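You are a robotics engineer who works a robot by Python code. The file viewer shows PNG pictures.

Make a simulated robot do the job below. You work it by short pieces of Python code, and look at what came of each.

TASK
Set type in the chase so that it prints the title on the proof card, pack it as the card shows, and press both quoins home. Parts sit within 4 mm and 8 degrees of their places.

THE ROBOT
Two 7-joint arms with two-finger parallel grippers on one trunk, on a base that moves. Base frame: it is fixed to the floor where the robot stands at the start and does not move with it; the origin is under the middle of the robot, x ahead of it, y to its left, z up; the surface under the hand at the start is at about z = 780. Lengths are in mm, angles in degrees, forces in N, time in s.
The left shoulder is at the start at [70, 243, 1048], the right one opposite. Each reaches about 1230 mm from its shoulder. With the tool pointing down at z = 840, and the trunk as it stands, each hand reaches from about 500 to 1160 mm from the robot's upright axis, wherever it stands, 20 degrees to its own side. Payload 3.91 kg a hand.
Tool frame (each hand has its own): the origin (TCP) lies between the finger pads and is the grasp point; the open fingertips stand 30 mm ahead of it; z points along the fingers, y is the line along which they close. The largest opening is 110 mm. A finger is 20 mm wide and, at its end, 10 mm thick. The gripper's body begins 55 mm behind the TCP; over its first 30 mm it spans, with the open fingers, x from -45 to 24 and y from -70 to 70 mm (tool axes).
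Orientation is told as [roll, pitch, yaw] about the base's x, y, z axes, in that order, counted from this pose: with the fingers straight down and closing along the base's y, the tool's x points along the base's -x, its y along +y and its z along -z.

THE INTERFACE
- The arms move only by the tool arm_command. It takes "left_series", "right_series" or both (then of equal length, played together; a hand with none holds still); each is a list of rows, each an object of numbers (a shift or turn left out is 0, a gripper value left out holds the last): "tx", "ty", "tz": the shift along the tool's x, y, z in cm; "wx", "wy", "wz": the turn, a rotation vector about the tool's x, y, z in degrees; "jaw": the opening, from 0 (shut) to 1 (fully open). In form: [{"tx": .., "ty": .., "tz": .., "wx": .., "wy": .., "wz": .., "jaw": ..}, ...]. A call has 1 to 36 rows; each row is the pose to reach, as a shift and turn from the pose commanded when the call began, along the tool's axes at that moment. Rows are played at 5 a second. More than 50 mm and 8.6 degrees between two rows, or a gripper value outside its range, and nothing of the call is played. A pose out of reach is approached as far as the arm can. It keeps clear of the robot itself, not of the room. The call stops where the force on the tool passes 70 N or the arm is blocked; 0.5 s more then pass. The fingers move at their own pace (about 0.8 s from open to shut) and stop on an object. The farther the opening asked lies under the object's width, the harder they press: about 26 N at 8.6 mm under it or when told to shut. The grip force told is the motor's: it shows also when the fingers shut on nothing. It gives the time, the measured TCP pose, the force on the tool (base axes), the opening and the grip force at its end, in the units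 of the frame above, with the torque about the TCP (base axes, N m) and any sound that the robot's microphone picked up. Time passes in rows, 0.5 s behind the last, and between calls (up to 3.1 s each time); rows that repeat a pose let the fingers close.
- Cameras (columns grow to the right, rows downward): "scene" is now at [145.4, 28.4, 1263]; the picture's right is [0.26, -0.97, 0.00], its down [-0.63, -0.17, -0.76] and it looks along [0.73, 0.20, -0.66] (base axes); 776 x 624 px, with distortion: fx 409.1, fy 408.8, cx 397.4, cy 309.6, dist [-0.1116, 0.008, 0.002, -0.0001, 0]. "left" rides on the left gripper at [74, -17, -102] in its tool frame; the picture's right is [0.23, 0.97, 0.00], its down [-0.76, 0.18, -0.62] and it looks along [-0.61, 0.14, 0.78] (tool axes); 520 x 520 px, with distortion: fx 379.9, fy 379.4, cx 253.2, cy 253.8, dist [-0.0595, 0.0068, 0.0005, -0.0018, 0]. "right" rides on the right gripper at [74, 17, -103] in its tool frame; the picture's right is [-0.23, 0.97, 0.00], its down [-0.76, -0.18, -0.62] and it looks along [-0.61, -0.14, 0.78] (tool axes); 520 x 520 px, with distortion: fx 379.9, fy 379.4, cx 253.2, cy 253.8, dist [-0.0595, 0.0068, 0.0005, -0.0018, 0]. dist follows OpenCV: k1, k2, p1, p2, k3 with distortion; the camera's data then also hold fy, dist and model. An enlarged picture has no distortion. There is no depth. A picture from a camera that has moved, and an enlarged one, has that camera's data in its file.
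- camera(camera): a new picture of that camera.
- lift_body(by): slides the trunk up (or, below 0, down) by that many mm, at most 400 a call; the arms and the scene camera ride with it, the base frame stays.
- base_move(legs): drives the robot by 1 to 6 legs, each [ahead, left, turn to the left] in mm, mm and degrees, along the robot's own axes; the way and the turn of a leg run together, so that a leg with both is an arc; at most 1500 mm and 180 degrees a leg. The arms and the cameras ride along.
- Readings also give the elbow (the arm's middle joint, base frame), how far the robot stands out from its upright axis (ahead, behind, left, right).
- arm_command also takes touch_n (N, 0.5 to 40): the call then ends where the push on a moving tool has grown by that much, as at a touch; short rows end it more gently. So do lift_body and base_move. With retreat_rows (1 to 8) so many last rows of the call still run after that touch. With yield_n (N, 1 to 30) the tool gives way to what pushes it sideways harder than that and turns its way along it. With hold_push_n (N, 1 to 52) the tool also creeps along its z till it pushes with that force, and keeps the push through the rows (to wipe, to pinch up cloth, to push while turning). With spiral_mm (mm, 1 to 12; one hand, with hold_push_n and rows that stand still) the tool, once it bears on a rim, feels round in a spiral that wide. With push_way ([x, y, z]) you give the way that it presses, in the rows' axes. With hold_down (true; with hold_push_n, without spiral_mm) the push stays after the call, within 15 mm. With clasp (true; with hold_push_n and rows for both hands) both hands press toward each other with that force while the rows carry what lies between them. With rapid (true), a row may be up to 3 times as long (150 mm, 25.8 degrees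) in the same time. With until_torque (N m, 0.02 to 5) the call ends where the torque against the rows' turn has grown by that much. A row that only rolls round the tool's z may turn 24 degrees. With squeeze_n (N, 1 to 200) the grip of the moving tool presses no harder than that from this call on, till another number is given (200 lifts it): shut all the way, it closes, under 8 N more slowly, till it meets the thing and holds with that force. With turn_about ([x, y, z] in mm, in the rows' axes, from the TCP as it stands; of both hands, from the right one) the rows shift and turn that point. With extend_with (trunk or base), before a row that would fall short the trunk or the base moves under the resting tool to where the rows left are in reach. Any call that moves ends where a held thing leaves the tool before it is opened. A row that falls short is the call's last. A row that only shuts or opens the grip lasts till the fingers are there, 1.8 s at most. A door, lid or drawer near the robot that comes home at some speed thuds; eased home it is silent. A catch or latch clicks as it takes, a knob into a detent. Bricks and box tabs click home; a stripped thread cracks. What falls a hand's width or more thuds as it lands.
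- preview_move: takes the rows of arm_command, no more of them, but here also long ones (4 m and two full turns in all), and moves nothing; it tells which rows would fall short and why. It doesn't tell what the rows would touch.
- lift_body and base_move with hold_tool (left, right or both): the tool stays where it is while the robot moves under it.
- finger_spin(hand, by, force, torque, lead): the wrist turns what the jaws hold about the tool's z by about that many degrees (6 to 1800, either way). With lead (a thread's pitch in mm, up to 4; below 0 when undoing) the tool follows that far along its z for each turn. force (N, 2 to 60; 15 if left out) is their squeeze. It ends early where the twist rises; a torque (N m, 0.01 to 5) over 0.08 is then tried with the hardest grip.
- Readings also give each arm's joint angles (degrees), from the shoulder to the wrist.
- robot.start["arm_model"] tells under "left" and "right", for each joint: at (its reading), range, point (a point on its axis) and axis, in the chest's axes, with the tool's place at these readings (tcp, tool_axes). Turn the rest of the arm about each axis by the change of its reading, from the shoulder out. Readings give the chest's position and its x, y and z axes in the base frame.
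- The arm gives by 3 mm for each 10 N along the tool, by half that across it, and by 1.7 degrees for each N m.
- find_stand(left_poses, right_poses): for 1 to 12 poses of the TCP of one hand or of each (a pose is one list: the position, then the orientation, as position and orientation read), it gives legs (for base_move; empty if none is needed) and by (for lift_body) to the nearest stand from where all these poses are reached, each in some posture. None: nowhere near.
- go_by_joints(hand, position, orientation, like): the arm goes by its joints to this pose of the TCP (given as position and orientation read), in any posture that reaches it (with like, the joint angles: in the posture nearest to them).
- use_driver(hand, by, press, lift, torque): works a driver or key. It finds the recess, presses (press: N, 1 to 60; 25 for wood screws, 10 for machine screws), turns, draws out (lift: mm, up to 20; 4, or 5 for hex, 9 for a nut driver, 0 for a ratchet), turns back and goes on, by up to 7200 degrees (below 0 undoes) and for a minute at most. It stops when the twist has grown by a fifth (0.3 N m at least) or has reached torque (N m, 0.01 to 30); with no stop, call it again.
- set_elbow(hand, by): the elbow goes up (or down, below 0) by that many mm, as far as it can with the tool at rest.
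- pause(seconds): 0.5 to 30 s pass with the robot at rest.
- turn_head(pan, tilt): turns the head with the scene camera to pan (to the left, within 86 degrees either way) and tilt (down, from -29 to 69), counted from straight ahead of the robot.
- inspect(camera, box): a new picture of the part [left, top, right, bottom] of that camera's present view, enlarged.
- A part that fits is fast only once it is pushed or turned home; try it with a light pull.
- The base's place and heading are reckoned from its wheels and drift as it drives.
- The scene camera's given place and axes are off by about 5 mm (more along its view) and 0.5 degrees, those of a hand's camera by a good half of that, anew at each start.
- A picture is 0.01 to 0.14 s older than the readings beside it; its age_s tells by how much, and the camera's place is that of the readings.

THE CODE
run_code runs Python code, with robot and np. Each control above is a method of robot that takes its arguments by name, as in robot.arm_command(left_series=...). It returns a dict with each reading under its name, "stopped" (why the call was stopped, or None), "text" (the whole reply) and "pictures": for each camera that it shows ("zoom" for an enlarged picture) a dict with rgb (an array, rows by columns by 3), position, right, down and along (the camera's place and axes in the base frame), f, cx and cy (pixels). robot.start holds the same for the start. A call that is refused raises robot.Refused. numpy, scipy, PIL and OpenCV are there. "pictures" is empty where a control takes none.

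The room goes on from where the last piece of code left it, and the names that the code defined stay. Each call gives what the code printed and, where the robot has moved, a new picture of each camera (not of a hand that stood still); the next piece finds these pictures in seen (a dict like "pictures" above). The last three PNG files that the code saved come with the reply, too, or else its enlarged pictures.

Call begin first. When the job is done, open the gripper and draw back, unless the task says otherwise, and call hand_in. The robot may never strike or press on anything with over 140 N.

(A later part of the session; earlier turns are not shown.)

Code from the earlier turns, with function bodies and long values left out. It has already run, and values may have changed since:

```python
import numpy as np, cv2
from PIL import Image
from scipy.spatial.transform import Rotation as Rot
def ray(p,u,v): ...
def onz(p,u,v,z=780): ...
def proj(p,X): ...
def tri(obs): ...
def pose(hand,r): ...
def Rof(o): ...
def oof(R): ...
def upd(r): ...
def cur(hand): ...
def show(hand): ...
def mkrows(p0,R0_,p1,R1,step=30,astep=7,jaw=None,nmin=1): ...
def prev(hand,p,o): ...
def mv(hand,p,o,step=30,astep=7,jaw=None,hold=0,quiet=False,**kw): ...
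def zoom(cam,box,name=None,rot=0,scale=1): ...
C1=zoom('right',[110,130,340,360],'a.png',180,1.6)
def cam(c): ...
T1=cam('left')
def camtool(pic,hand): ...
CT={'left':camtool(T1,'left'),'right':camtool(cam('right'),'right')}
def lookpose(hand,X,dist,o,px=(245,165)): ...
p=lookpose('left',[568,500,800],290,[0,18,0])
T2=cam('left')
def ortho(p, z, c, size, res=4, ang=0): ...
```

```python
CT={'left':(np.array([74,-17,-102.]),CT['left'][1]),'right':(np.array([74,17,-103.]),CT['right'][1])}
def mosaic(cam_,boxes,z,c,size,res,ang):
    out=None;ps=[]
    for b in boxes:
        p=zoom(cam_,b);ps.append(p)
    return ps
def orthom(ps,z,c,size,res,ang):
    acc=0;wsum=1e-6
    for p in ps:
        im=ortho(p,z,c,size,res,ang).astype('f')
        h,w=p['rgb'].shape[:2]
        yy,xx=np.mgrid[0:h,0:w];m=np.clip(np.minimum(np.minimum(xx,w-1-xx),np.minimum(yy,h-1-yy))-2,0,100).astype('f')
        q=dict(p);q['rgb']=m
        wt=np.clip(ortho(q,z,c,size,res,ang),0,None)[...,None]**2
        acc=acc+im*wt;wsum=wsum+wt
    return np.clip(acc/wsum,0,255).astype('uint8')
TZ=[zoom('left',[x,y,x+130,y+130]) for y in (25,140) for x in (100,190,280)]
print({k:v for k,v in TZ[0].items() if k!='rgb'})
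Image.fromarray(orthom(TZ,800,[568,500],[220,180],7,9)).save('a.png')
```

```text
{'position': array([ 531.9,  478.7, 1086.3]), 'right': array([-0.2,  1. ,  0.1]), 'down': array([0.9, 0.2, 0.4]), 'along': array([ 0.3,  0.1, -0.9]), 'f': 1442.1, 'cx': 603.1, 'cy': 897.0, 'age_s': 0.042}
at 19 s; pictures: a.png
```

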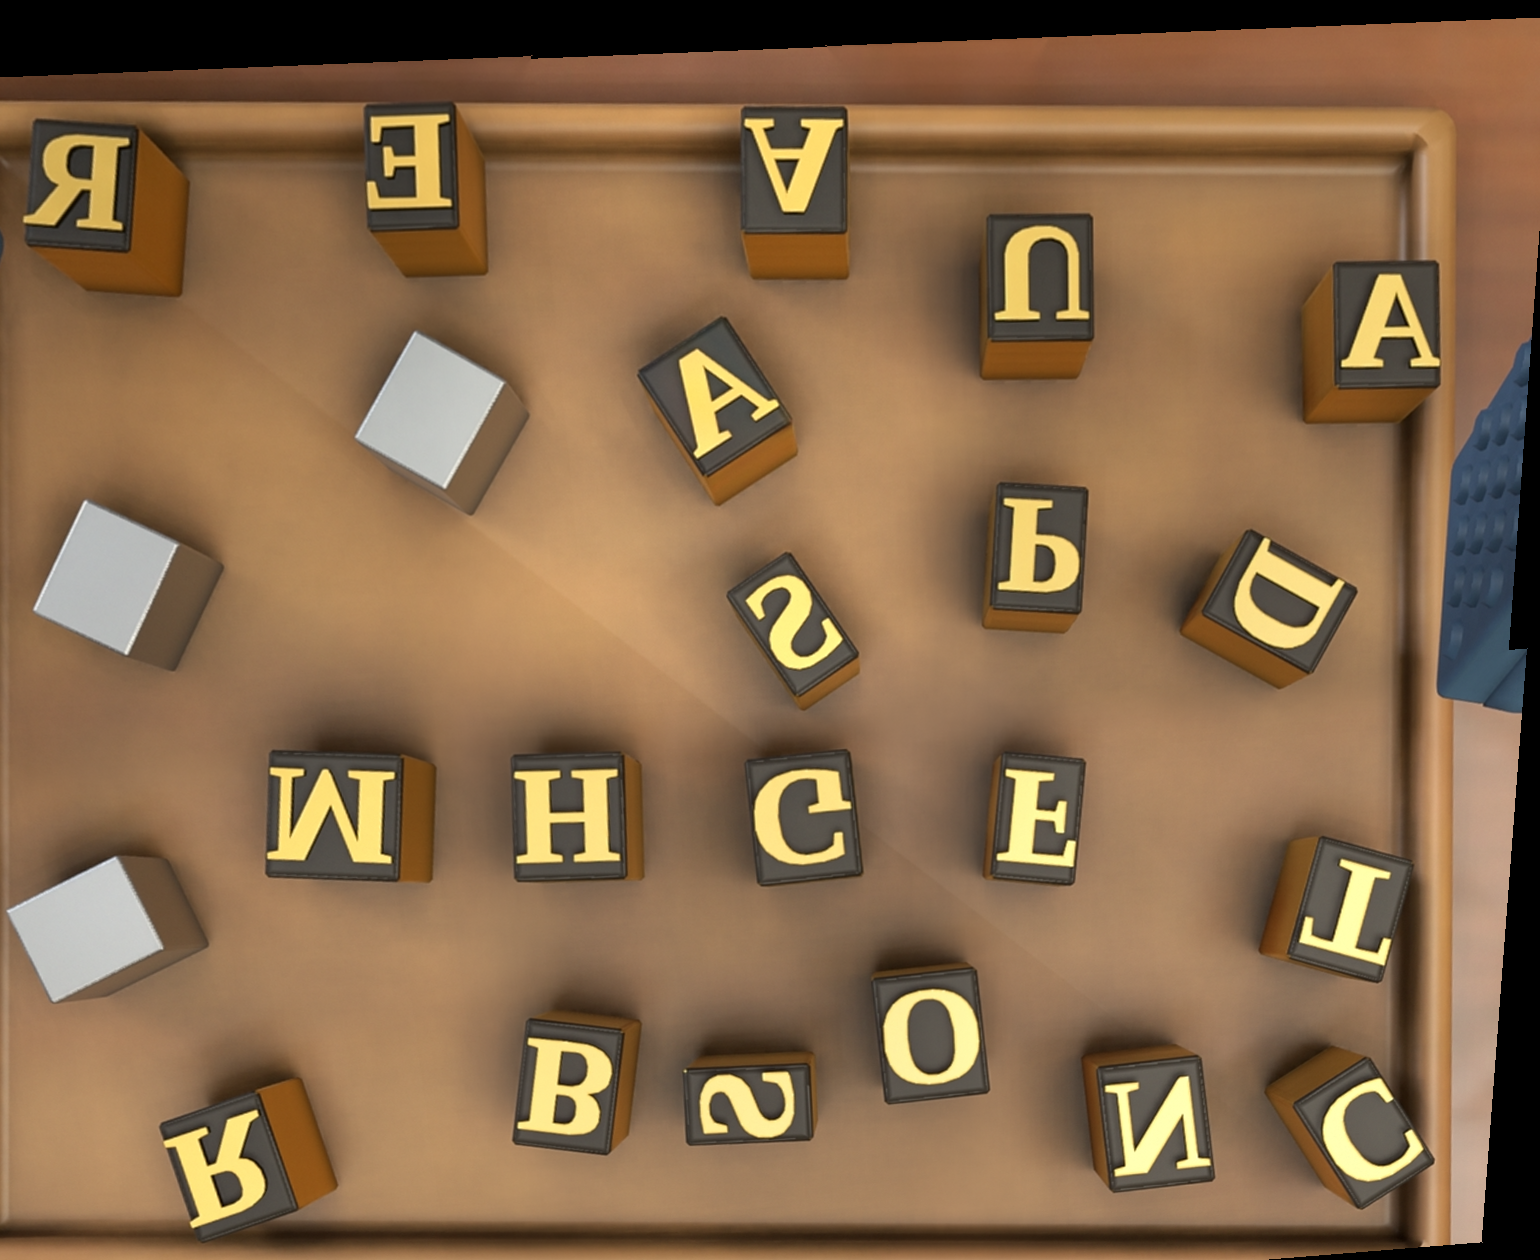

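```python
r=robot.camera(camera='left');print(r.keys());print(r['text'])
def settle(t=0.5):
    return upd(robot.pause(seconds=t))
def box_of(p,pts,m=8):
    uv=proj(p,pts);lo=uv.min(0)-m;hi=uv.max(0)+m;c=(lo+hi)/2;s=min(max(hi-lo)/2,259)
    c=np.clip(c,s,520-s)
    return [c[0]-s,c[1]-s,c[0]+s,c[1]+s]
VIEWS=[]
def snap(hand,pts=None,m=8):
    settle(); p=cam(hand); P,R_=cur(hand)
    z=zoom(hand,box_of(p,pts,m)) if pts is not None else None
    d=dict(full=p,zoom=z,P=P,R=R_,hand=hand);return d
traypts=[[470,590,800],[500,380,800],[665,405,800],[640,620,800]]
VIEWS.append(snap('left',traypts))
print(camtool(VIEWS[-1]['full'],'left'))
for o in ([0,0,0],[0,0,60],[0,0,-60]):
    p=lookpose('left',[568,500,800],290,o);print(p)
    r=mv('left',p,o)
    VIEWS.append(snap('left',traypts));print(camtool(VIEWS[-1]['full'],'left')[0])
```

```text
dict_keys(['stopped', 'text', 'taken', 'pictures'])
taken
(array([  74.6,  -16.4, -102.1]), array([[ 0.2, -0.8, -0.6],
       [ 1. ,  0.2,  0.1],
       [-0. , -0.6,  0.8]]))
[519.9 494.3 960.1]
left p [518.4, 495.1, 961.2] o [0.3, -0.2, 0.0] F [0.5, 0.2, 0.9] w 109.9 ff 0.1 j [56.4, 89.5, -68.2, 129.3, 81.6, -80.8, 40.5] elb [107.5, 784.1, 1238.5] stop None
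[  73.6  -18.1 -101.2]
[548.8 455.5 960.1]
left p [550.7, 455.0, 959.3] o [0.1, 0.3, 59.6] F [0.3, -0.4, -0.3] w 109.9 ff 0.0 j [57.9, 83.1, -68.0, 128.0, 80.9, -84.2, 104.1] elb [160.5, 774.0, 1208.8] stop None
[  75.3  -16.2 -101.8]
[539.  538.8 960.1]
left p [536.3, 537.9, 959.5] o [0.1, -0.2, -59.8] F [-0.1, 0.4, -0.5] w 109.9 ff 0.0 j [53.8, 90.6, -65.5, 124.5, 83.1, -79.9, -25.2] elb [104.7, 781.3, 1246.8] stop None
[  73.   -16.7 -104. ]
at 30 s; pictures: scene, left, 047_zoom.png, 051_zoom.png, 055_zoom.png
```

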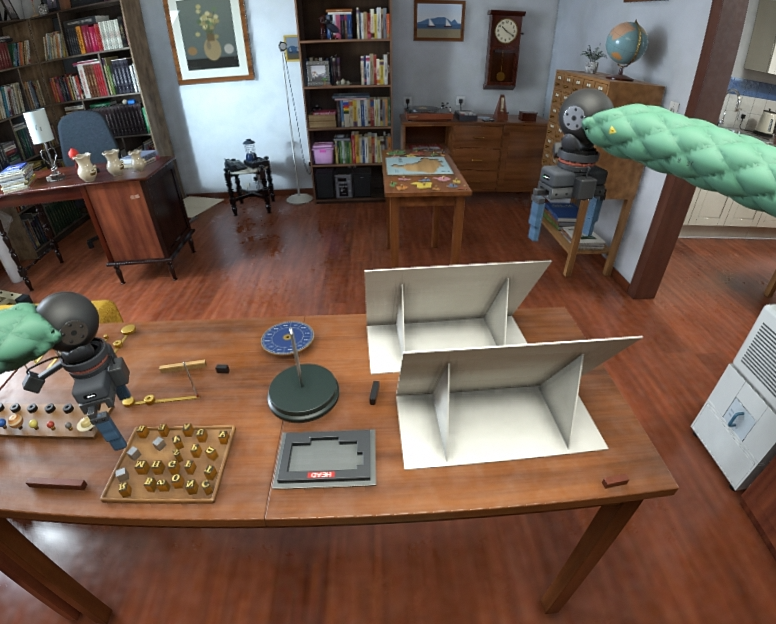

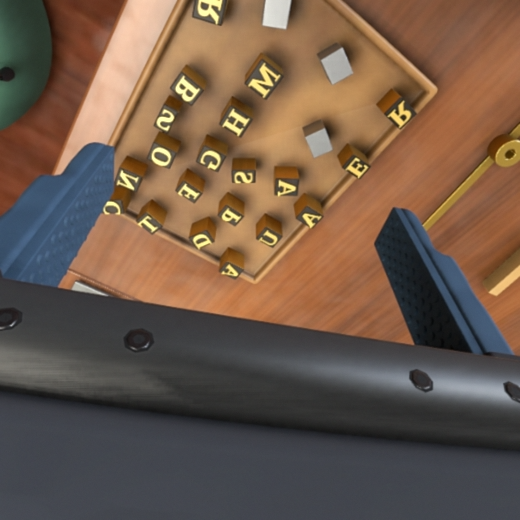

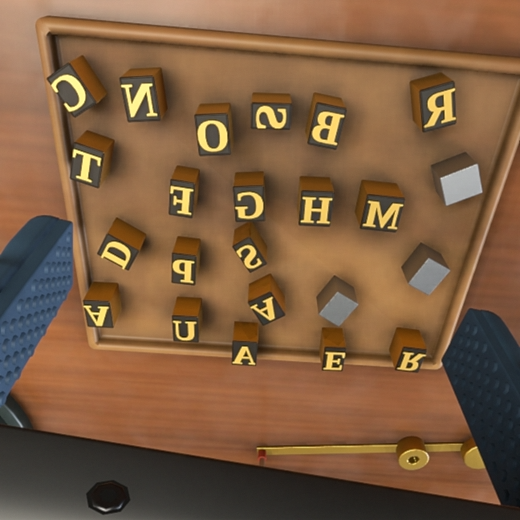

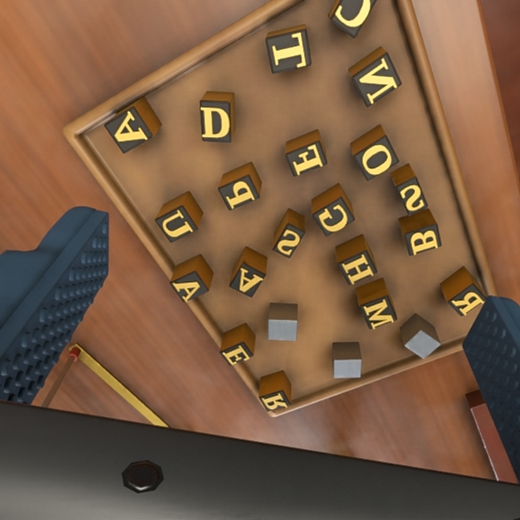

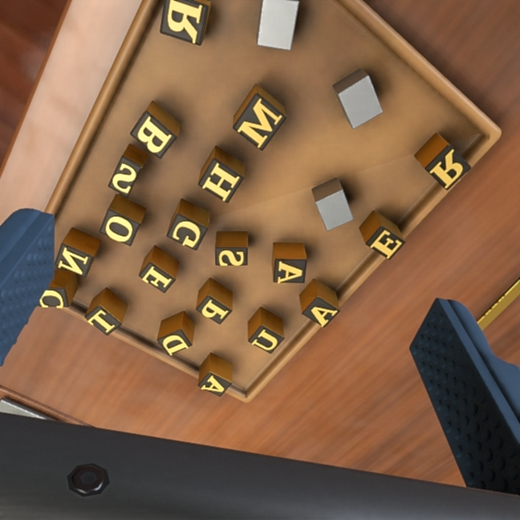

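```python
from scipy import ndimage as ndi
from scipy.optimize import least_squares
def o2w(u,v,c,size,res,ang,z):
    a=np.radians(ang);ex=np.array([np.cos(a),np.sin(a),0]);ey=np.array([-np.sin(a),np.cos(a),0])
    W,H=int(size[0]*res),int(size[1]*res)
    return np.array([c[0],c[1],z])-(v-H/2)/res*ex-(u-W/2)/res*ey
LET=dict(R1=(82,185),E=(415,160),A1=(795,160),U=(1037,275),A2=(1390,330),A3=(720,400),S1=(793,622),P=(1040,555),D=(1288,595),M=(330,815),H=(567,815),G=(797,815),F=(1037,820),T=(1352,920),O=(930,1035),B=(568,1085),S2=(748,1103),N=(1155,1128),C=(1362,1135),R2=(218,1168))
LW={k:o2w(*v,[568,500],[220,180],7,9,800) for k,v in LET.items()}
def glyphmask(im):
    im=im.astype(float)
    return (im[...,0]>200)&(im[...,1]>0.78*im[...,0])&(im[...,1]>175)&(im[...,2]<0.8*im[...,1])
def glyphs(p,z=800):
    c=[568,500];size=[240,200];res=5
    im=ortho(p,z,c,size,res,9);m=glyphmask(im)
    m2=ndi.binary_dilation(m,iterations=3)
    lab,n=ndi.label(m2);out=[]
    for i in range(1,n+1):
        mm=m&(lab==i);a=mm.sum()/res**2
        if 30<a<160:
            v,u=np.nonzero(mm);out.append((o2w(u.mean(),v.mean(),c,size,res,9,z),a))
    return out,im,m
ims=[];OBS=[]
for i,V in enumerate(VIEWS):
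    g,im,m=glyphs(V['zoom']);ims.append(im//2+(m[...,None]*120).astype('uint8'))
    for k,w in LW.items():
        d=[np.linalg.norm(x[0]-w) for x in g]
        j=np.argmin(d)
        if d[j]<9: OBS.append((i,k,g[j][0],g[j][1]))
    print(i,len(g),len([o for o in OBS if o[0]==i]))
Image.fromarray(np.vstack([np.hstack(ims[:2]),np.hstack(ims[2:])])).resize((1400,1166)).save('a.png')
for k in LW: print(k,[(o[0],np.round(o[2][:2]-LW[k][:2],1).tolist(),round(o[3])) for o in OBS if o[1]==k])
```

```text
0 20 20
1 20 20
2 20 20
3 20 18
R1 [(0, [0.3, 0.1], 79), (1, [4.7, -0.2], 87), (2, [-0.1, 3.9], 80), (3, [3.8, -6.3], 92)]
E [(0, [-0.4, 0.1], 65), (1, [3.9, -0.5], 73), (2, [-0.6, 3.5], 62), (3, [3.2, -6.6], 73)]
A1 [(0, [-0.0, -0.4], 67), (1, [4.4, -1.4], 68), (2, [-0.5, 2.4], 61), (3, [3.8, -7.7], 73)]
U [(0, [0.1, 0.0], 70), (1, [4.4, -1.2], 69), (2, [-0.4, 2.7], 65), (3, [3.9, -7.7], 75)]
A2 [(0, [0.6, 0.5], 72), (1, [4.8, -1.1], 74), (2, [0.1, 2.8], 72)]
A3 [(0, [-0.0, 0.9], 70), (1, [4.1, -0.1], 68), (2, [-0.7, 4.0], 60), (3, [3.4, -6.3], 72)]
S1 [(0, [-0.0, -0.0], 64), (1, [3.8, -1.2], 60), (2, [-0.8, 2.7], 54), (3, [3.1, -7.5], 65)]
P [(0, [0.5, 0.4], 77), (1, [4.4, -0.9], 76), (2, [-0.2, 2.9], 73), (3, [3.8, -7.4], 81)]
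D [(0, [-0.7, 0.7], 94), (1, [3.2, -0.8], 95), (2, [-1.4, 3.0], 93), (3, [2.6, -7.5], 98)]
M [(0, [-0.1, -0.4], 121), (1, [3.5, -1.3], 111), (2, [-1.1, 2.6], 103), (3, [2.5, -7.3], 121)]
H [(0, [-0.1, -0.1], 103), (1, [3.5, -1.2], 98), (2, [-1.2, 2.8], 89), (3, [2.6, -7.1], 106)]
G [(0, [0.2, -0.1], 78), (1, [3.8, -1.3], 76), (2, [-0.9, 2.5], 72), (3, [3.0, -7.5], 79)]
F [(0, [-0.3, 0.5], 67), (1, [3.4, -0.9], 66), (2, [-1.2, 2.9], 67), (3, [2.6, -7.4], 70)]
T [(0, [0.5, 0.1], 64), (1, [4.2, -1.5], 64), (2, [-0.4, 2.1], 64)]
O [(0, [-0.1, -0.2], 88), (1, [3.3, -1.6], 88), (2, [-1.3, 2.2], 88), (3, [2.4, -8.0], 91)]
B [(0, [-0.4, 0.2], 97), (1, [3.0, -1.0], 96), (2, [-1.7, 3.0], 95), (3, [1.9, -7.0], 100)]
S2 [(0, [-0.2, -0.0], 64), (1, [3.1, -1.4], 63), (2, [-1.5, 2.5], 62), (3, [2.1, -7.5], 66)]
N [(0, [0.0, -0.4], 80), (1, [3.5, -2.0], 80), (2, [-1.2, 1.7], 81), (3, [2.5, -8.5], 84)]
C [(0, [-0.5, 0.1], 64), (1, [3.0, -1.7], 65), (2, [-0.9, 3.8], 49), (3, [3.1, -8.2], 56)]
R2 [(0, [-0.2, -0.2], 96), (1, [3.0, -1.2], 92), (2, [-1.8, 3.0], 90), (3, [2.0, -7.0], 96)]
at 30 s; pictures: a.png
```

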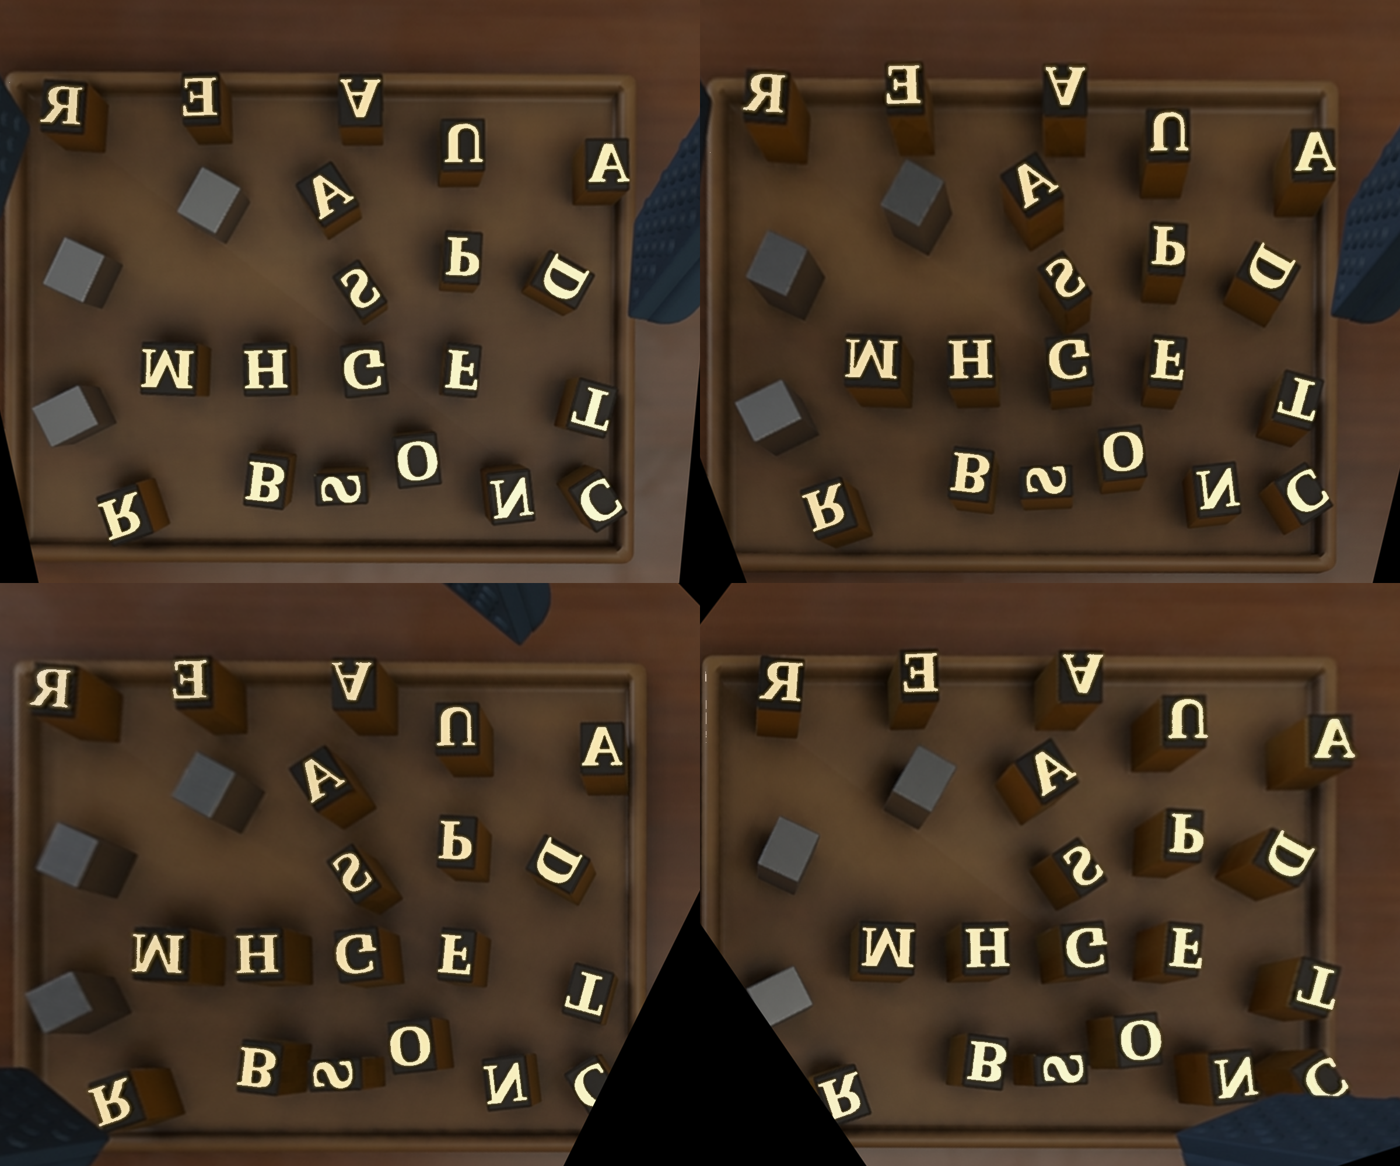

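```python
for o,dist in (([0,0,0],230),([0,0,100],270),([0,10,30],380),([0,0,-100],270),([15,15,0],260)):
    p=lookpose('left',[568,500,810],dist,o);print(p)
    r=mv('left',p,o)
    VIEWS.append(snap('left',traypts))
OBS=[]
def build():
    OBS.clear()
    for i,V in enumerate(VIEWS):
        g,im,m=glyphs(V['zoom'],810)
        for k,w in LW.items():
            w2=onz(TZ[0],*proj(TZ[0],w)[0],810)
            d=[np.linalg.norm(x[0]-w2) for x in g]
            j=np.argmin(d)
            if d[j]<9 and abs(g[j][1]/AREA[k]-0.93)<0.2: 
                p=V['zoom'];Rc=np.stack([p['right'],p['down'],p['along']],1)
                c=np.linalg.solve(Rc,g[j][0]-p['position'])
                OBS.append((i,k,c[:2]/c[2]))
AREA={o:np.median([x[1] for V in VIEWS[:1] for x in glyphs(V['zoom'])[0] if np.linalg.norm(x[0]-LW[o])<4]) for o in LW}
build();print(len(OBS))
keys=list(LW)
def solve(sp,sr):
    nv=len(VIEWS)
    def res(x):
        dR=Rot.from_rotvec(x[:3],degrees=True).as_matrix();dt=x[3:6]
        pts=x[6:6+2*len(keys)].reshape(-1,2);z=x[6+2*len(keys)];nz=x[7+2*len(keys):].reshape(nv,6)
        out=[]
        cams=[]
        for i,V in enumerate(VIEWS):
            p=V['zoom'];Rc=np.stack([p['right'],p['down'],p['along']],1)
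            cams.append((p['position']+Rc@dt+nz[i,:3],Rot.from_rotvec(nz[i,3:],degrees=True).as_matrix()@Rc@dR))
        for i,k,c in OBS:
            X=np.append(pts[keys.index(k)],z);o,Rc=cams[i];y=Rc.T@(X-o)
            out.extend((y[:2]/y[2]-c)*y[2]/0.15)
        out.extend(x[:3]/0.3);out.extend(dt/3);out.extend((nz[:,:3]/sp).ravel());out.extend((nz[:,3:]/sr).ravel())
        return np.array(out)
    x0=np.concatenate([np.zeros(6),np.array([LW[k][:2] for k in keys]).ravel(),[810],np.zeros(6*nv)])
    s=least_squares(res,x0,loss='soft_l1');x=s.x
    r=res(x)[:2*len(OBS)]*0.15
    cov=np.linalg.inv(s.jac.T@s.jac)
    with np.printoptions(precision=2):
        print('rot',x[:3],'t',x[3:6],'sd',np.sqrt(np.diag(cov))[:6],'z',x[6+2*len(keys)],np.sqrt(cov[6+2*len(keys),6+2*len(keys)]),'rms',r.std());print(x[7+2*len(keys):].reshape(nv,6))
    return x
xa=solve(0.02,0.005);xb=solve(0.7,0.15)
```

```text
[545.1 499.  915.8]
left p [545.8, 500.7, 915.6] o [-0.1, 0.1, 0.0] F [-0.6, 0.0, 0.3] w 109.9 ff 0.1 j [50.0, 85.7, -66.0, 124.5, 78.3, -78.3, 39.4] elb [136.7, 778.1, 1218.8] stop None
[578.9 461.6 952. ]
left p [579.1, 460.2, 952.3] o [-0.2, 0.0, 99.9] F [0.3, 1.2, -0.5] w 109.9 ff 0.0 j [54.6, 80.4, -64.0, 124.3, 79.6, -85.4, 143.0] elb [180.5, 770.3, 1189.4] stop None
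[ 537.3  467.6 1062.7]
left p [536.5, 467.0, 1063.6] o [-0.1, 9.9, 30.0] F [0.5, 0.4, -0.4] w 109.9 ff 0.1 j [59.1, 84.3, -56.6, 125.9, 98.2, -96.6, 71.3] elb [152.0, 777.6, 1224.0] stop None
[570.9 539.8 952. ]
left p [571.2, 541.4, 950.2] o [-0.4, 0.1, -100.2] F [0.8, -0.5, 0.0] w 109.9 ff 0.1 j [48.0, 86.4, -59.3, 120.1, 81.9, -81.6, -66.5] elb [128.2, 779.2, 1226.0] stop None
[566.7 462.4 942.4]
left p [566.6, 461.3, 944.0] o [15.1, 15.0, 0.1] F [-0.5, -0.3, -0.4] w 109.9 ff 0.2 j [50.0, 72.0, -59.2, 121.5, 75.9, -110.3, 44.5] elb [233.7, 745.1, 1141.8] stop None
178
rot [ 0.08 -0.45  0.41] t [ 1.06  0.31 -4.35] sd [0.03 0.05 0.14 0.16 0.26 0.52] z 810.5414184852751 0.2200984129060156 rms 0.17023479042551884
[[-0.   -0.03  0.01 -0.24  0.    0.  ]
 [ 0.    0.01  0.01  0.   -0.    0.  ]
 [-0.03  0.03  0.01  0.06  0.01  0.  ]
 [-0.02 -0.   -0.01  0.    0.07 -0.  ]
 [-0.01  0.   -0.02  0.    0.01 -0.  ]
 [ 0.06 -0.03 -0.01 -0.31 -0.35 -0.01]
 [ 0.01  0.   -0.    0.   -0.    0.  ]
 [-0.   -0.01  0.01 -0.    0.   -0.  ]
 [ 0.06  0.03  0.    0.08 -0.12 -0.  ]]
rot [ 0.22 -0.06 -0.01] t [-0.53 -0.35 -1.92] sd [0.07 0.15 0.2  0.63 1.16 2.3 ] z 809.4184242584546 2.010893759826522 rms 0.11240336090644033
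[[ 0.07 -1.09  0.75 -0.01 -0.02  0.08]
 [-0.26  0.24  0.58 -0.03  0.01  0.04]
 [-0.15  0.5   0.33  0.03  0.06  0.05]
 [-0.33 -0.34 -0.5   0.    0.03  0.04]
 [-0.36  0.37 -0.36  0.05  0.01 -0.06]
 [ 0.56 -0.76 -0.43 -0.16 -0.07 -0.14]
 [ 0.17  0.21 -0.76  0.01 -0.07  0.07]
 [-0.06 -0.09  0.32 -0.01  0.02 -0.03]
 [ 0.49  0.37  0.05  0.04 -0.03 -0.1 ]]
at 48 s; pictures: scene, left, 068_zoom.png, 072_zoom.png, 076_zoom.png
```

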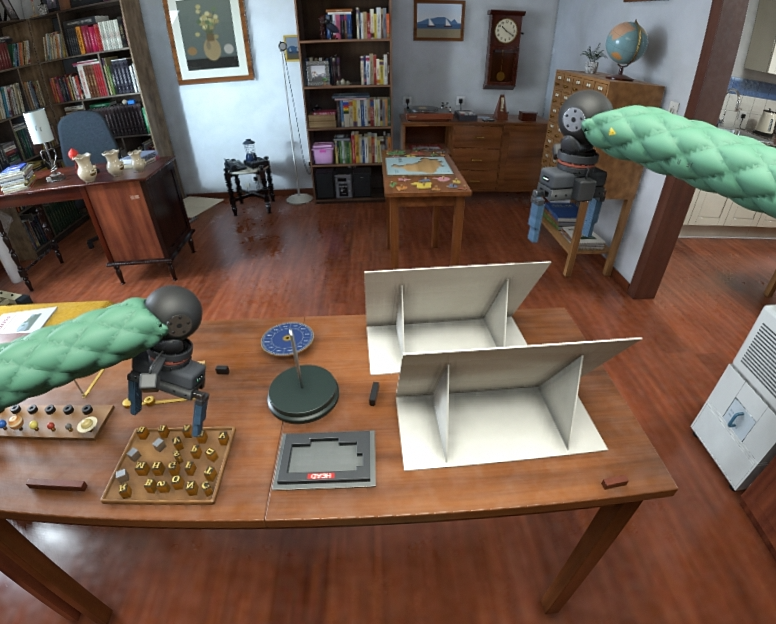

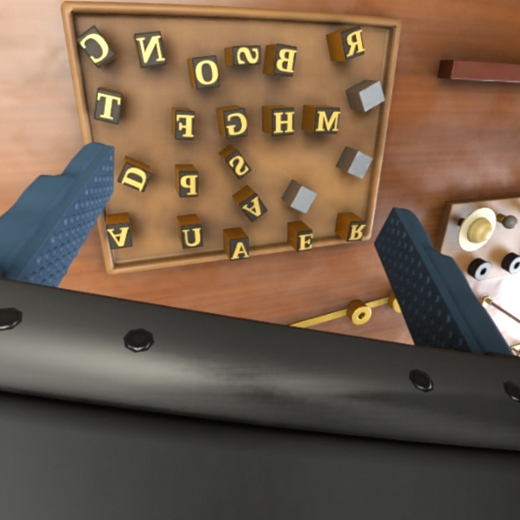

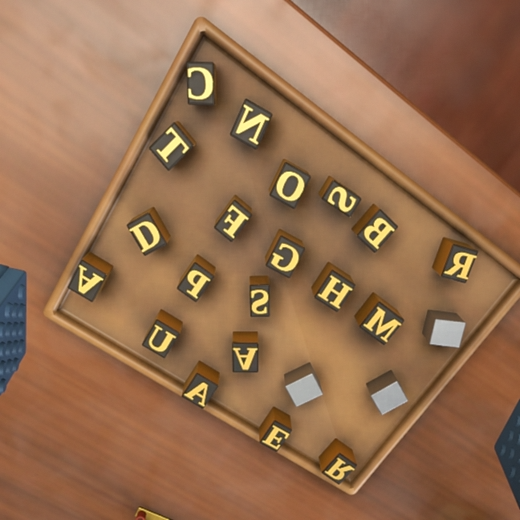

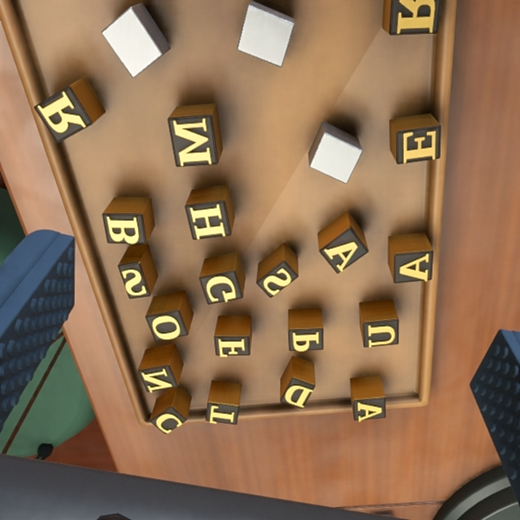

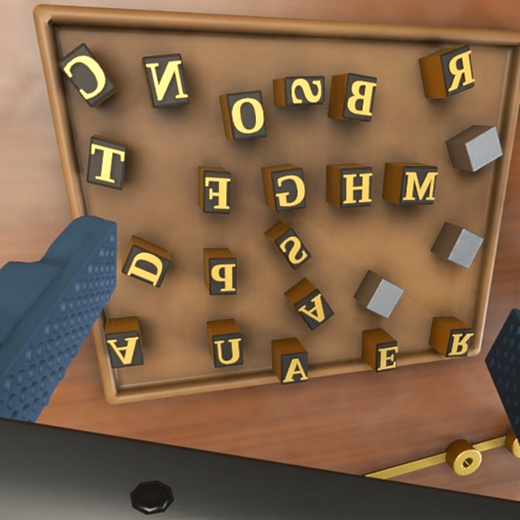

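```python
MOUNT={'left':(Rot.from_rotvec(xb[:3],degrees=True).as_matrix(),xb[3:6].copy()),'right':(np.eye(3),np.zeros(3))}
def corr(p,hand='left',nz=None):
    q=dict(p);Rc=np.stack([p['right'],p['down'],p['along']],1)
    u,_,vt=np.linalg.svd(Rc);Rc=u@vt
    dR,dt=MOUNT[hand];q['position']=p['position']+Rc@dt;Rc=Rc@dR
    if nz is not None:
        q['position']=q['position']+nz[:3];Rc=Rot.from_rotvec(nz[3:],degrees=True).as_matrix()@Rc
    q['right'],q['down'],q['along']=Rc.T;return q
NZ=xb[7+2*len(keys):].reshape(-1,6)
for i,V in enumerate(VIEWS): V['c']=corr(V['zoom'],'left',NZ[i])
TZc=[corr(p,'left',NZ[0]) for p in TZ]
chpts=[[537,276,790],[567,88,790],[694,107,790],[663,295,790]]
CV=[]
mv('left',[570,350,990],[0,15,0])
for o,dist in (([0,20,0],240),([0,0,0],240),([0,0,-70],250)):
    p=lookpose('left',[615,192,790],dist,o,px=(245,145));print(p)
    r=mv('left',p,o)
    V=snap('left',chpts,4);V['c']=corr(V['zoom']);CV.append(V)
for V,n in zip(CV,'abc'):
    Image.fromarray(ortho(V['c'],795,[615,192],[210,150],5,9)).save(n+'.png')
```

```text
left p [570.4, 350.1, 990.5] o [0.2, 14.9, 0.4] F [0.6, 0.2, 0.2] w 109.9 ff 0.1 j [54.2, 66.2, -57.3, 124.1, 90.1, -105.6, 55.8] elb [282.2, 724.3, 1130.8] stop None
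[640.4 192.7 908.1]
left p [639.9, 192.6, 907.1] o [-0.1, 20.1, -0.1] F [1.1, 0.4, 0.6] w 109.9 ff 0.1 j [60.5, 46.7, -71.2, 111.6, 87.8, -103.1, 63.4] elb [422.1, 613.5, 1073.6] stop None
[598.5 192.7 909.7]
left p [598.0, 193.2, 911.2] o [0.0, -0.1, -0.2] F [0.0, 0.1, -0.7] w 109.9 ff 0.1 j [59.2, 52.4, -72.6, 125.9, 70.1, -94.1, 69.7] elb [382.1, 648.7, 1079.6] stop None
[608.  211.1 918.9]
left p [607.7, 210.8, 917.7] o [0.0, -0.1, -70.1] F [-0.1, -0.1, -0.3] w 109.9 ff 0.1 j [64.1, 54.7, -77.2, 125.1, 72.5, -91.0, -1.5] elb [380.7, 662.8, 1113.2] stop None
at 58 s; pictures: scene, left, a.png, b.png, c.png
```

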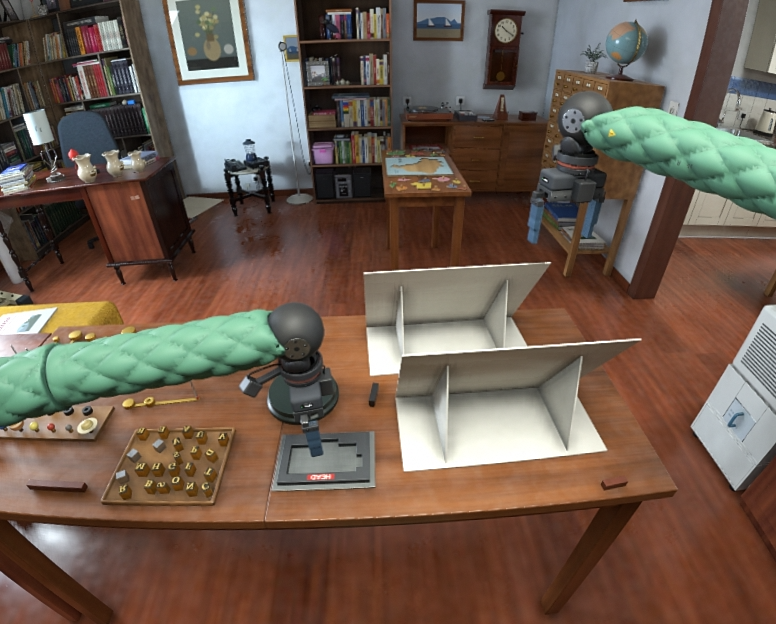

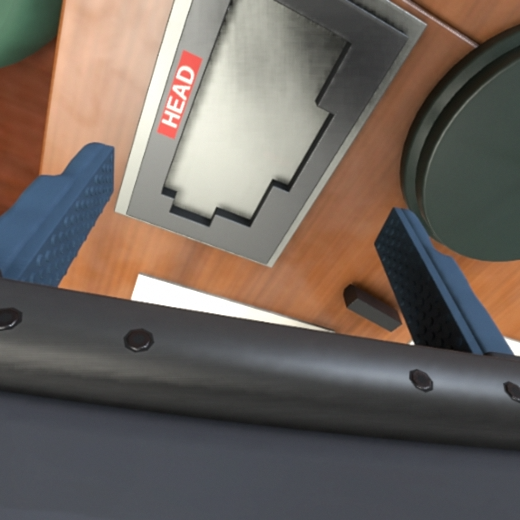

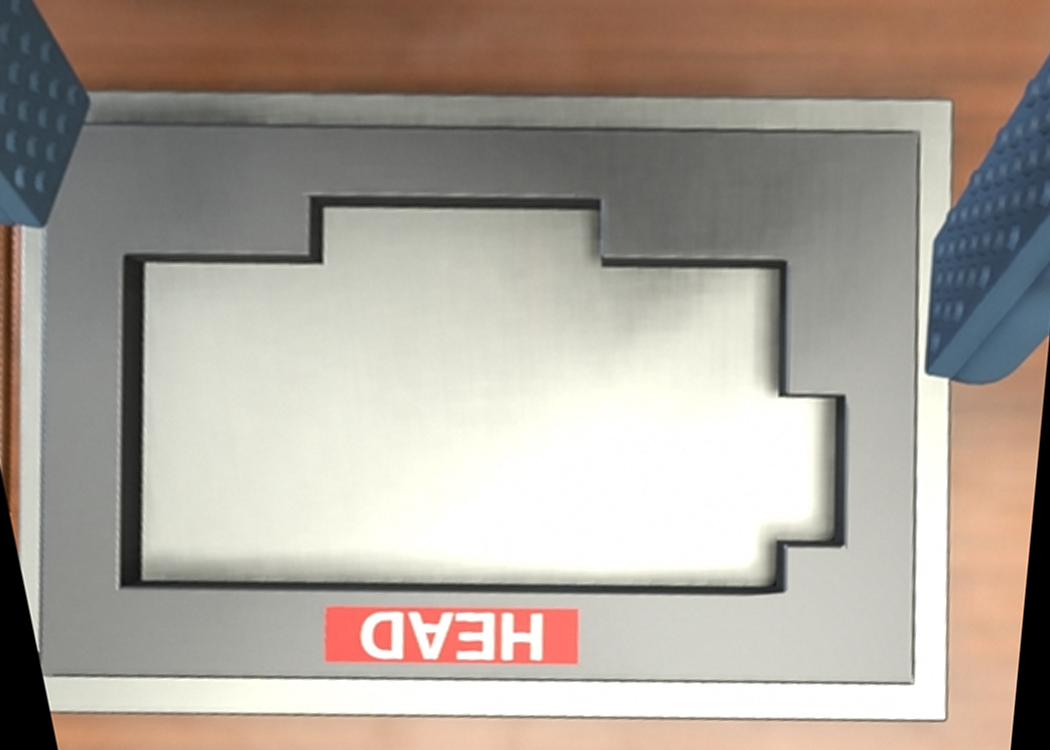

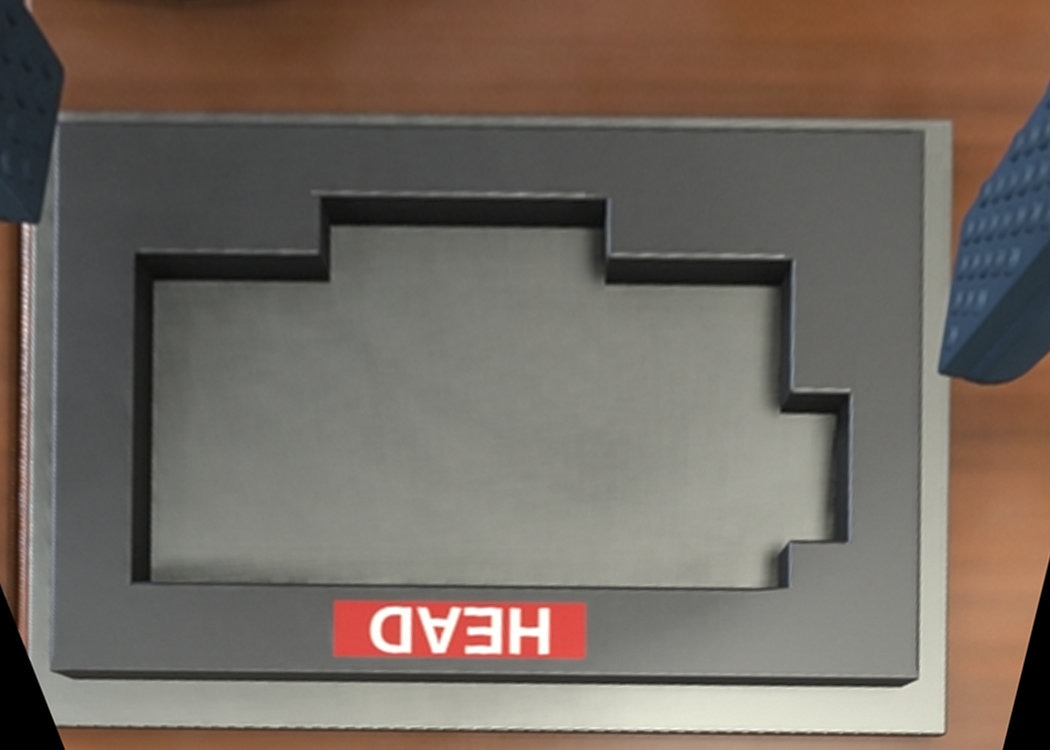

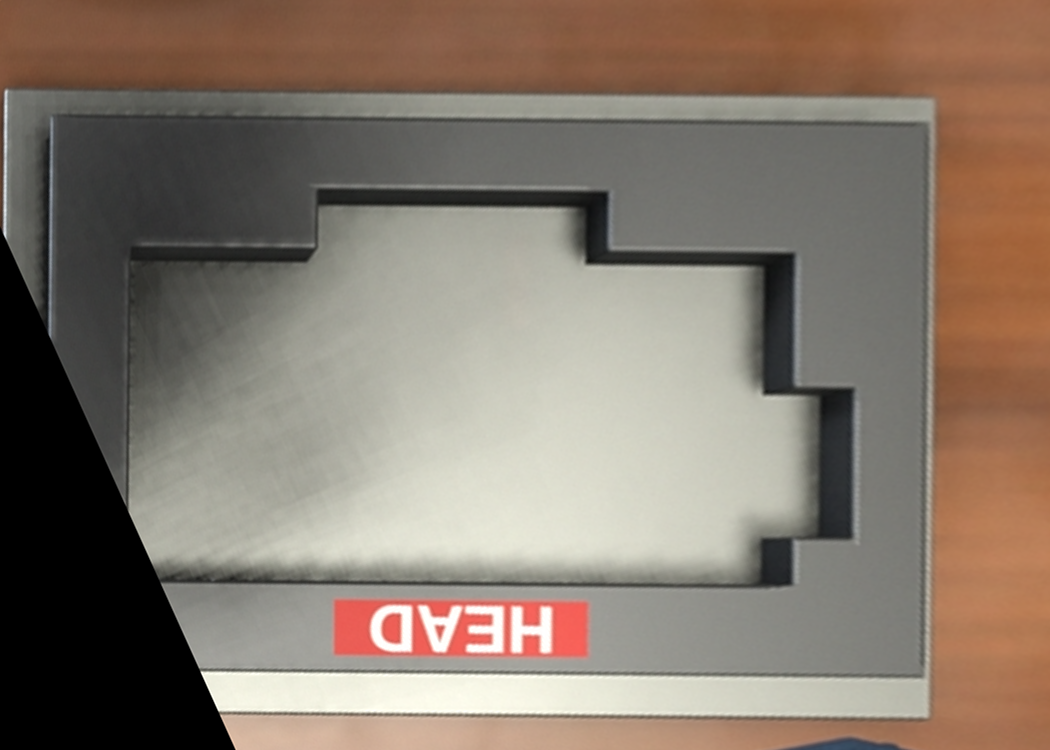

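```python
def trio(items,c,size,res,ang,z):
    obs=[]
    for p,(u,v) in items:
        w=o2w(u,v,c,size,res,ang,z);obs.append((p,*proj(p,w)[0]))
    return tri(obs)
a,b,c_=[V['c'] for V in CV]
G=([615,192],[210,150],5,9,795)
print('top FL',trio([(a,(124,255)),(b,(135,253)),(c_,(131,246))],*G))
print('top FR',trio([(a,(787,261)),(b,(793,259)),(c_,(796,253))],*G))
print('top NR',trio([(a,(783,592)),(b,(789,589)),(c_,(793,585))],*G))
print('top NL',trio([(a,(120,587)),(b,(131,583))],*G))
print('floor FR',trio([(a,(780,268)),(b,(781,286)),(c_,(765,266))],*G))
print('floor pocket',trio([(a,(602,266)),(b,(606,284)),(c_,(586,264))],*G))
print('top pocket',trio([(a,(602,259)),(b,(610,256)),(c_,(609,251))],*G))
print('plate FR',trio([(a,(952,100)),(b,(952,122)),(c_,(935,99))],*G))
print('plate NR',trio([(a,(946,718)),(b,(946,733)),(c_,(930,716))],*G))
# card plan: homography from outer frame corners
src=np.array([[48,297],[744,130],[760,519],[150,704]],float)/1.6
src=np.array([520,520])-src-0.5
dst=np.array([[0,0],[174,0],[174,110],[0,110]],float)*7+20
Hh=cv2.getPerspectiveTransform(src.astype('f'),dst.astype('f'))
Image.fromarray(cv2.warpPerspective(C1['rgb'],Hh,(174*7+40,110*7+40),flags=cv2.INTER_CUBIC)).save('a.png')
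```

```text
top FL (array([626.9, 273.7, 795.9]), [array([-2.5,  1.4]), array([2. , 1.2]), array([-2.4, -1.2])])
top FR (array([645.9, 143.4, 796.7]), [array([-1.6,  0.9]), array([1. , 1.3]), array([-1.5, -1.2])])
top NR (array([580.8, 134.1, 797.4]), [array([-1.6,  0.8]), array([1.2, 1.7]), array([-1.6, -1. ])])
top NL (array([561.1, 263.2, 797.8]), [array([-2.6, -0.3]), array([2.4, 0.6])])
floor FR (array([646. , 143.4, 786.2]), [array([-1.3,  0.7]), array([0.6, 1.4]), array([-1.3, -1.3])])
floor pocket (array([640.9, 179.8, 785.7]), [array([-1.7,  0.9]), array([1.2, 1.2]), array([-1.5, -1.1])])
top pocket (array([640.8, 179.7, 796.2]), [array([-1.8,  1.2]), array([1.6, 0.9]), array([-1.6, -0.8])])
plate FR (array([686.5, 113.2, 784.8]), [array([-1.4,  0.5]), array([0.6, 1.4]), array([-1.1, -1.3])])
plate NR (array([559.3,  95.1, 786.7]), [array([-1.1,  0.9]), array([1. , 1.8]), array([-1.5, -0.8])])
at 58 s; pictures: a.png
```

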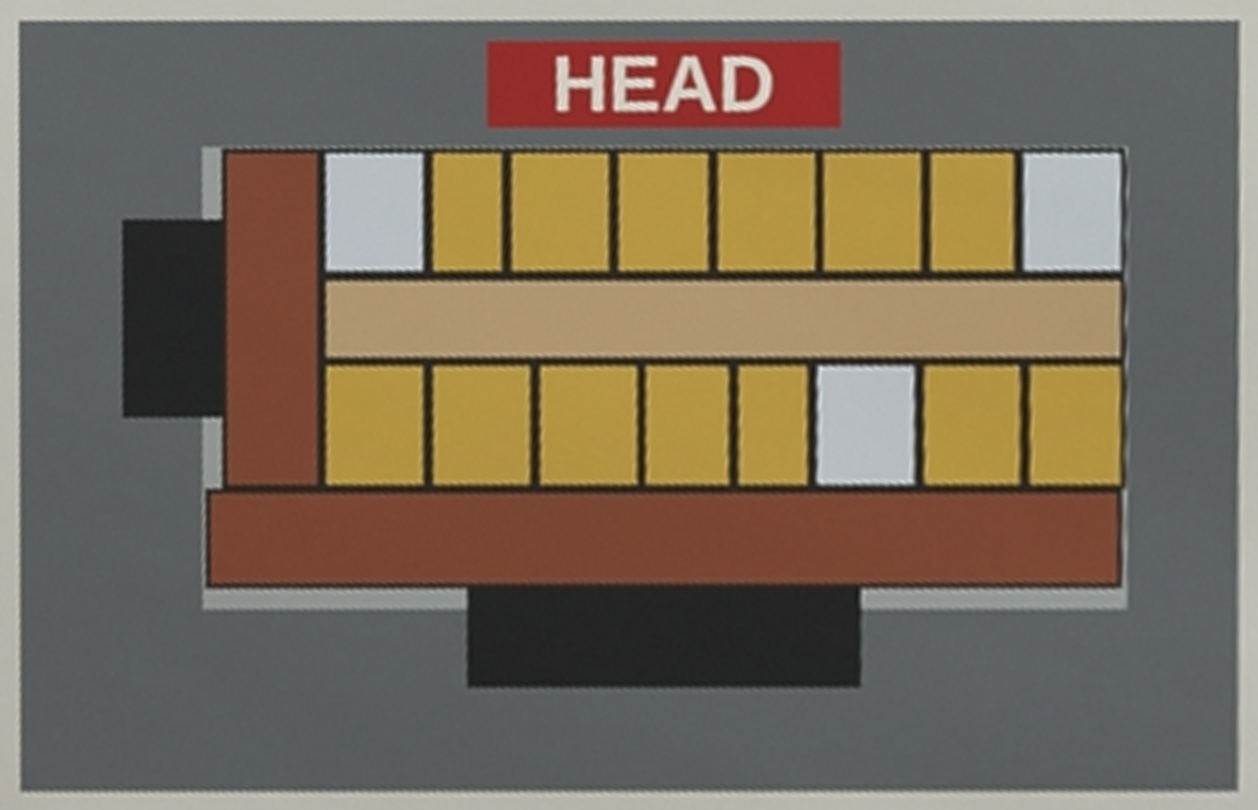

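```python
CMD={h:list(cur(h)) for h in ('left','right')}
def blend(hand,g=0.2):
    p,R_=cur(hand);cp,cR=CMD[hand]
    w=Rot.from_matrix(cR.T@R_).as_rotvec()
    if np.linalg.norm(p-cp)>6 or np.degrees(np.linalg.norm(w))>2.5: 
        print('  (tracker reset',np.round(p-cp,1),np.round(np.degrees(w),1),')');g=1
    CMD[hand]=[cp+g*(p-cp),cR@Rot.from_rotvec(g*w).as_matrix()]
def path(hand,wps,g=0.2,quiet=False,hold=0,**kw):
    # wps: list of (p,o,step,jaw)
    p0,R_=CMD[hand];rows=[];pp,RR=p0,R_
    for wp in wps:
        p,o=np.array(wp[0],float),wp[1];step=wp[2] if len(wp)>2 else 30;jaw=wp[3] if len(wp)>3 else None
        R1=RR if o is None else (o if np.shape(o)==(3,3) else Rof(o))
        w=Rot.from_matrix(RR.T@R1).as_rotvec(degrees=True)
        n=int(max(1,np.ceil(np.linalg.norm(p-pp)/step-1e-6),np.ceil(np.linalg.norm(w)/8)))
        for i in range(1,n+1):
            s=i/n;Pi=pp+(p-pp)*s;Ri=RR@Rot.from_rotvec(w*s,degrees=True).as_matrix()
            d=R_.T@(Pi-p0);ww=Rot.from_matrix(R_.T@Ri).as_rotvec(degrees=True)
            row=dict(tx=d[0]/10,ty=d[1]/10,tz=d[2]/10,wx=ww[0],wy=ww[1],wz=ww[2])
            if jaw is not None: row['jaw']=jaw/110
            rows.append({k:float(v) for k,v in row.items()})
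        pp,RR=p,R1
    rows+=[dict(rows[-1]) for _ in range(hold)]
    if kw.pop('preview',False):
        print(robot.preview_move(**{hand+'_series':rows})['text']);return
    r=upd(robot.arm_command(**{hand+'_series':rows},**kw))
    odd=[l for l in r['text'].split('\n') if any(s in l for s in('short','sound','stop','heard','click','thud','touch','left the'))]
    if r['stopped']:
        CMD[hand]=list(cur(hand))
    else:
        CMD[hand]=[pp,RR];blend(hand,g)
    if not quiet: show(hand)
    if odd: print('  !!',odd)
    return r
def mv(hand,p,o=None,step=30,jaw=None,**kw): return path(hand,[(p,o,step,jaw)],**kw)
def view(hand,X,dist,o,half=50,px=(245,150)):
    mv(hand,lookpose(hand,X,dist,o,px),o,quiet=True)
    X=np.array(X,float)
    V=snap(hand,[X+[half,0,0],X-[half,0,0],X+[0,half,0],X-[0,half,0]],2);blend(hand,0.1);V['c']=corr(V['zoom'],hand);return V
def save(im,n): Image.fromarray(np.ascontiguousarray(im)).save(n)
mv('left',[620,200,1000],[0,0,0])
QL=[view('left',[785,125,790],330,[0,-5,0],45,px=(245,200))]
show('left')
save(QL[0]['zoom']['rgb'],'a.png')
```

```text
left p [619.0, 199.9, 999.6] o [0.3, 0.1, 0.0] F [-0.6, -0.4, 0.1] w 109.9 ff 0.1 j [66.2, 52.4, -69.4, 125.5, 78.6, -99.3, 69.6] elb [403.7, 650.9, 1122.1] stop None
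left p [678.5, 109.2, 964.9] o [-0.1, -4.5, 0.0] F [-0.4, 1.2, 0.5] w 109.9 ff 0.1 j [66.4, 41.1, -72.9, 117.5, 69.8, -97.2, 71.9] elb [468.6, 573.9, 1091.5] stop None
at 62 s; pictures: scene, left, a.png
```

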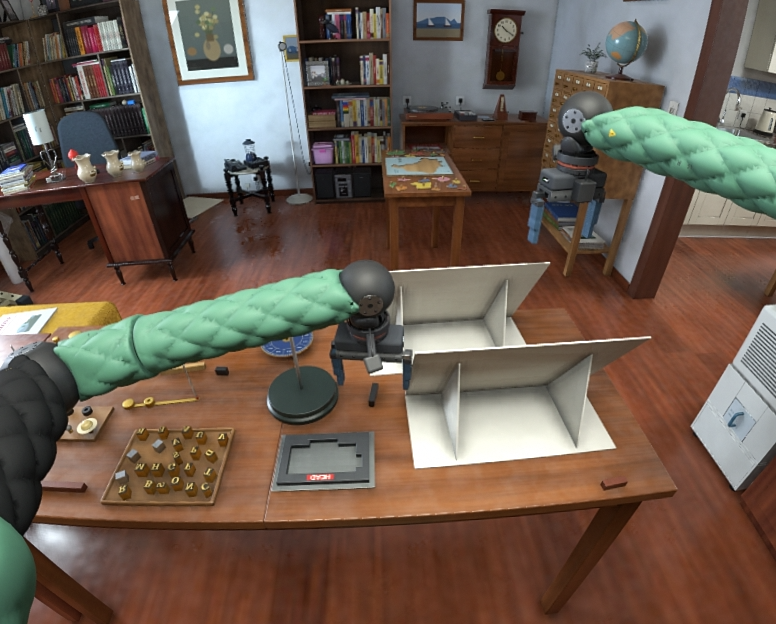

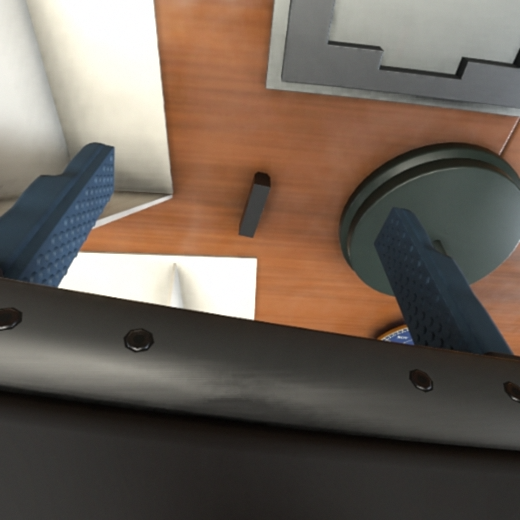

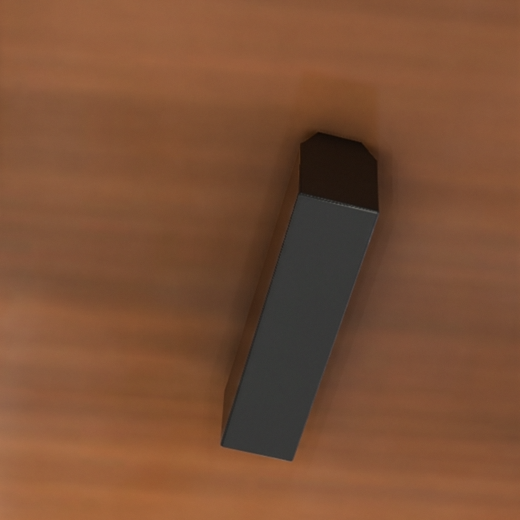

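```python
Sb=seen['scene']
mv('left',[660,200,1010],[0,0,0],step=20)
Sa=cam('scene')
for n,(u,v) in dict(NL=(415,467),NR=(615,449),chaseNR=(375,488)).items(): print(n,onz(Sb,u,v))
for n,(u,v) in dict(NL=(404,468),NR=(605,451)).items(): print('before',n,onz(Sb,u,v))
p=zoom('scene',[340,280,690,510],'a.png')
```

```text
left p [660.0, 201.9, 1010.8] o [-0.5, -0.1, -0.2] F [-0.6, 0.2, 0.6] w 110.0 ff 0.0 j [68.2, 50.7, -69.2, 120.6, 79.5, -99.3, 66.3] elb [417.3, 638.9, 1129.1] stop None
NL [613.7  15.  780. ]
NR [ 680.4 -394.   780. ]
chaseNR [562.4  86.2 780. ]
before NL [609.6  36.  780. ]
before NR [ 674.6 -371.   780. ]
at 64 s; pictures: scene, left, a.png
```

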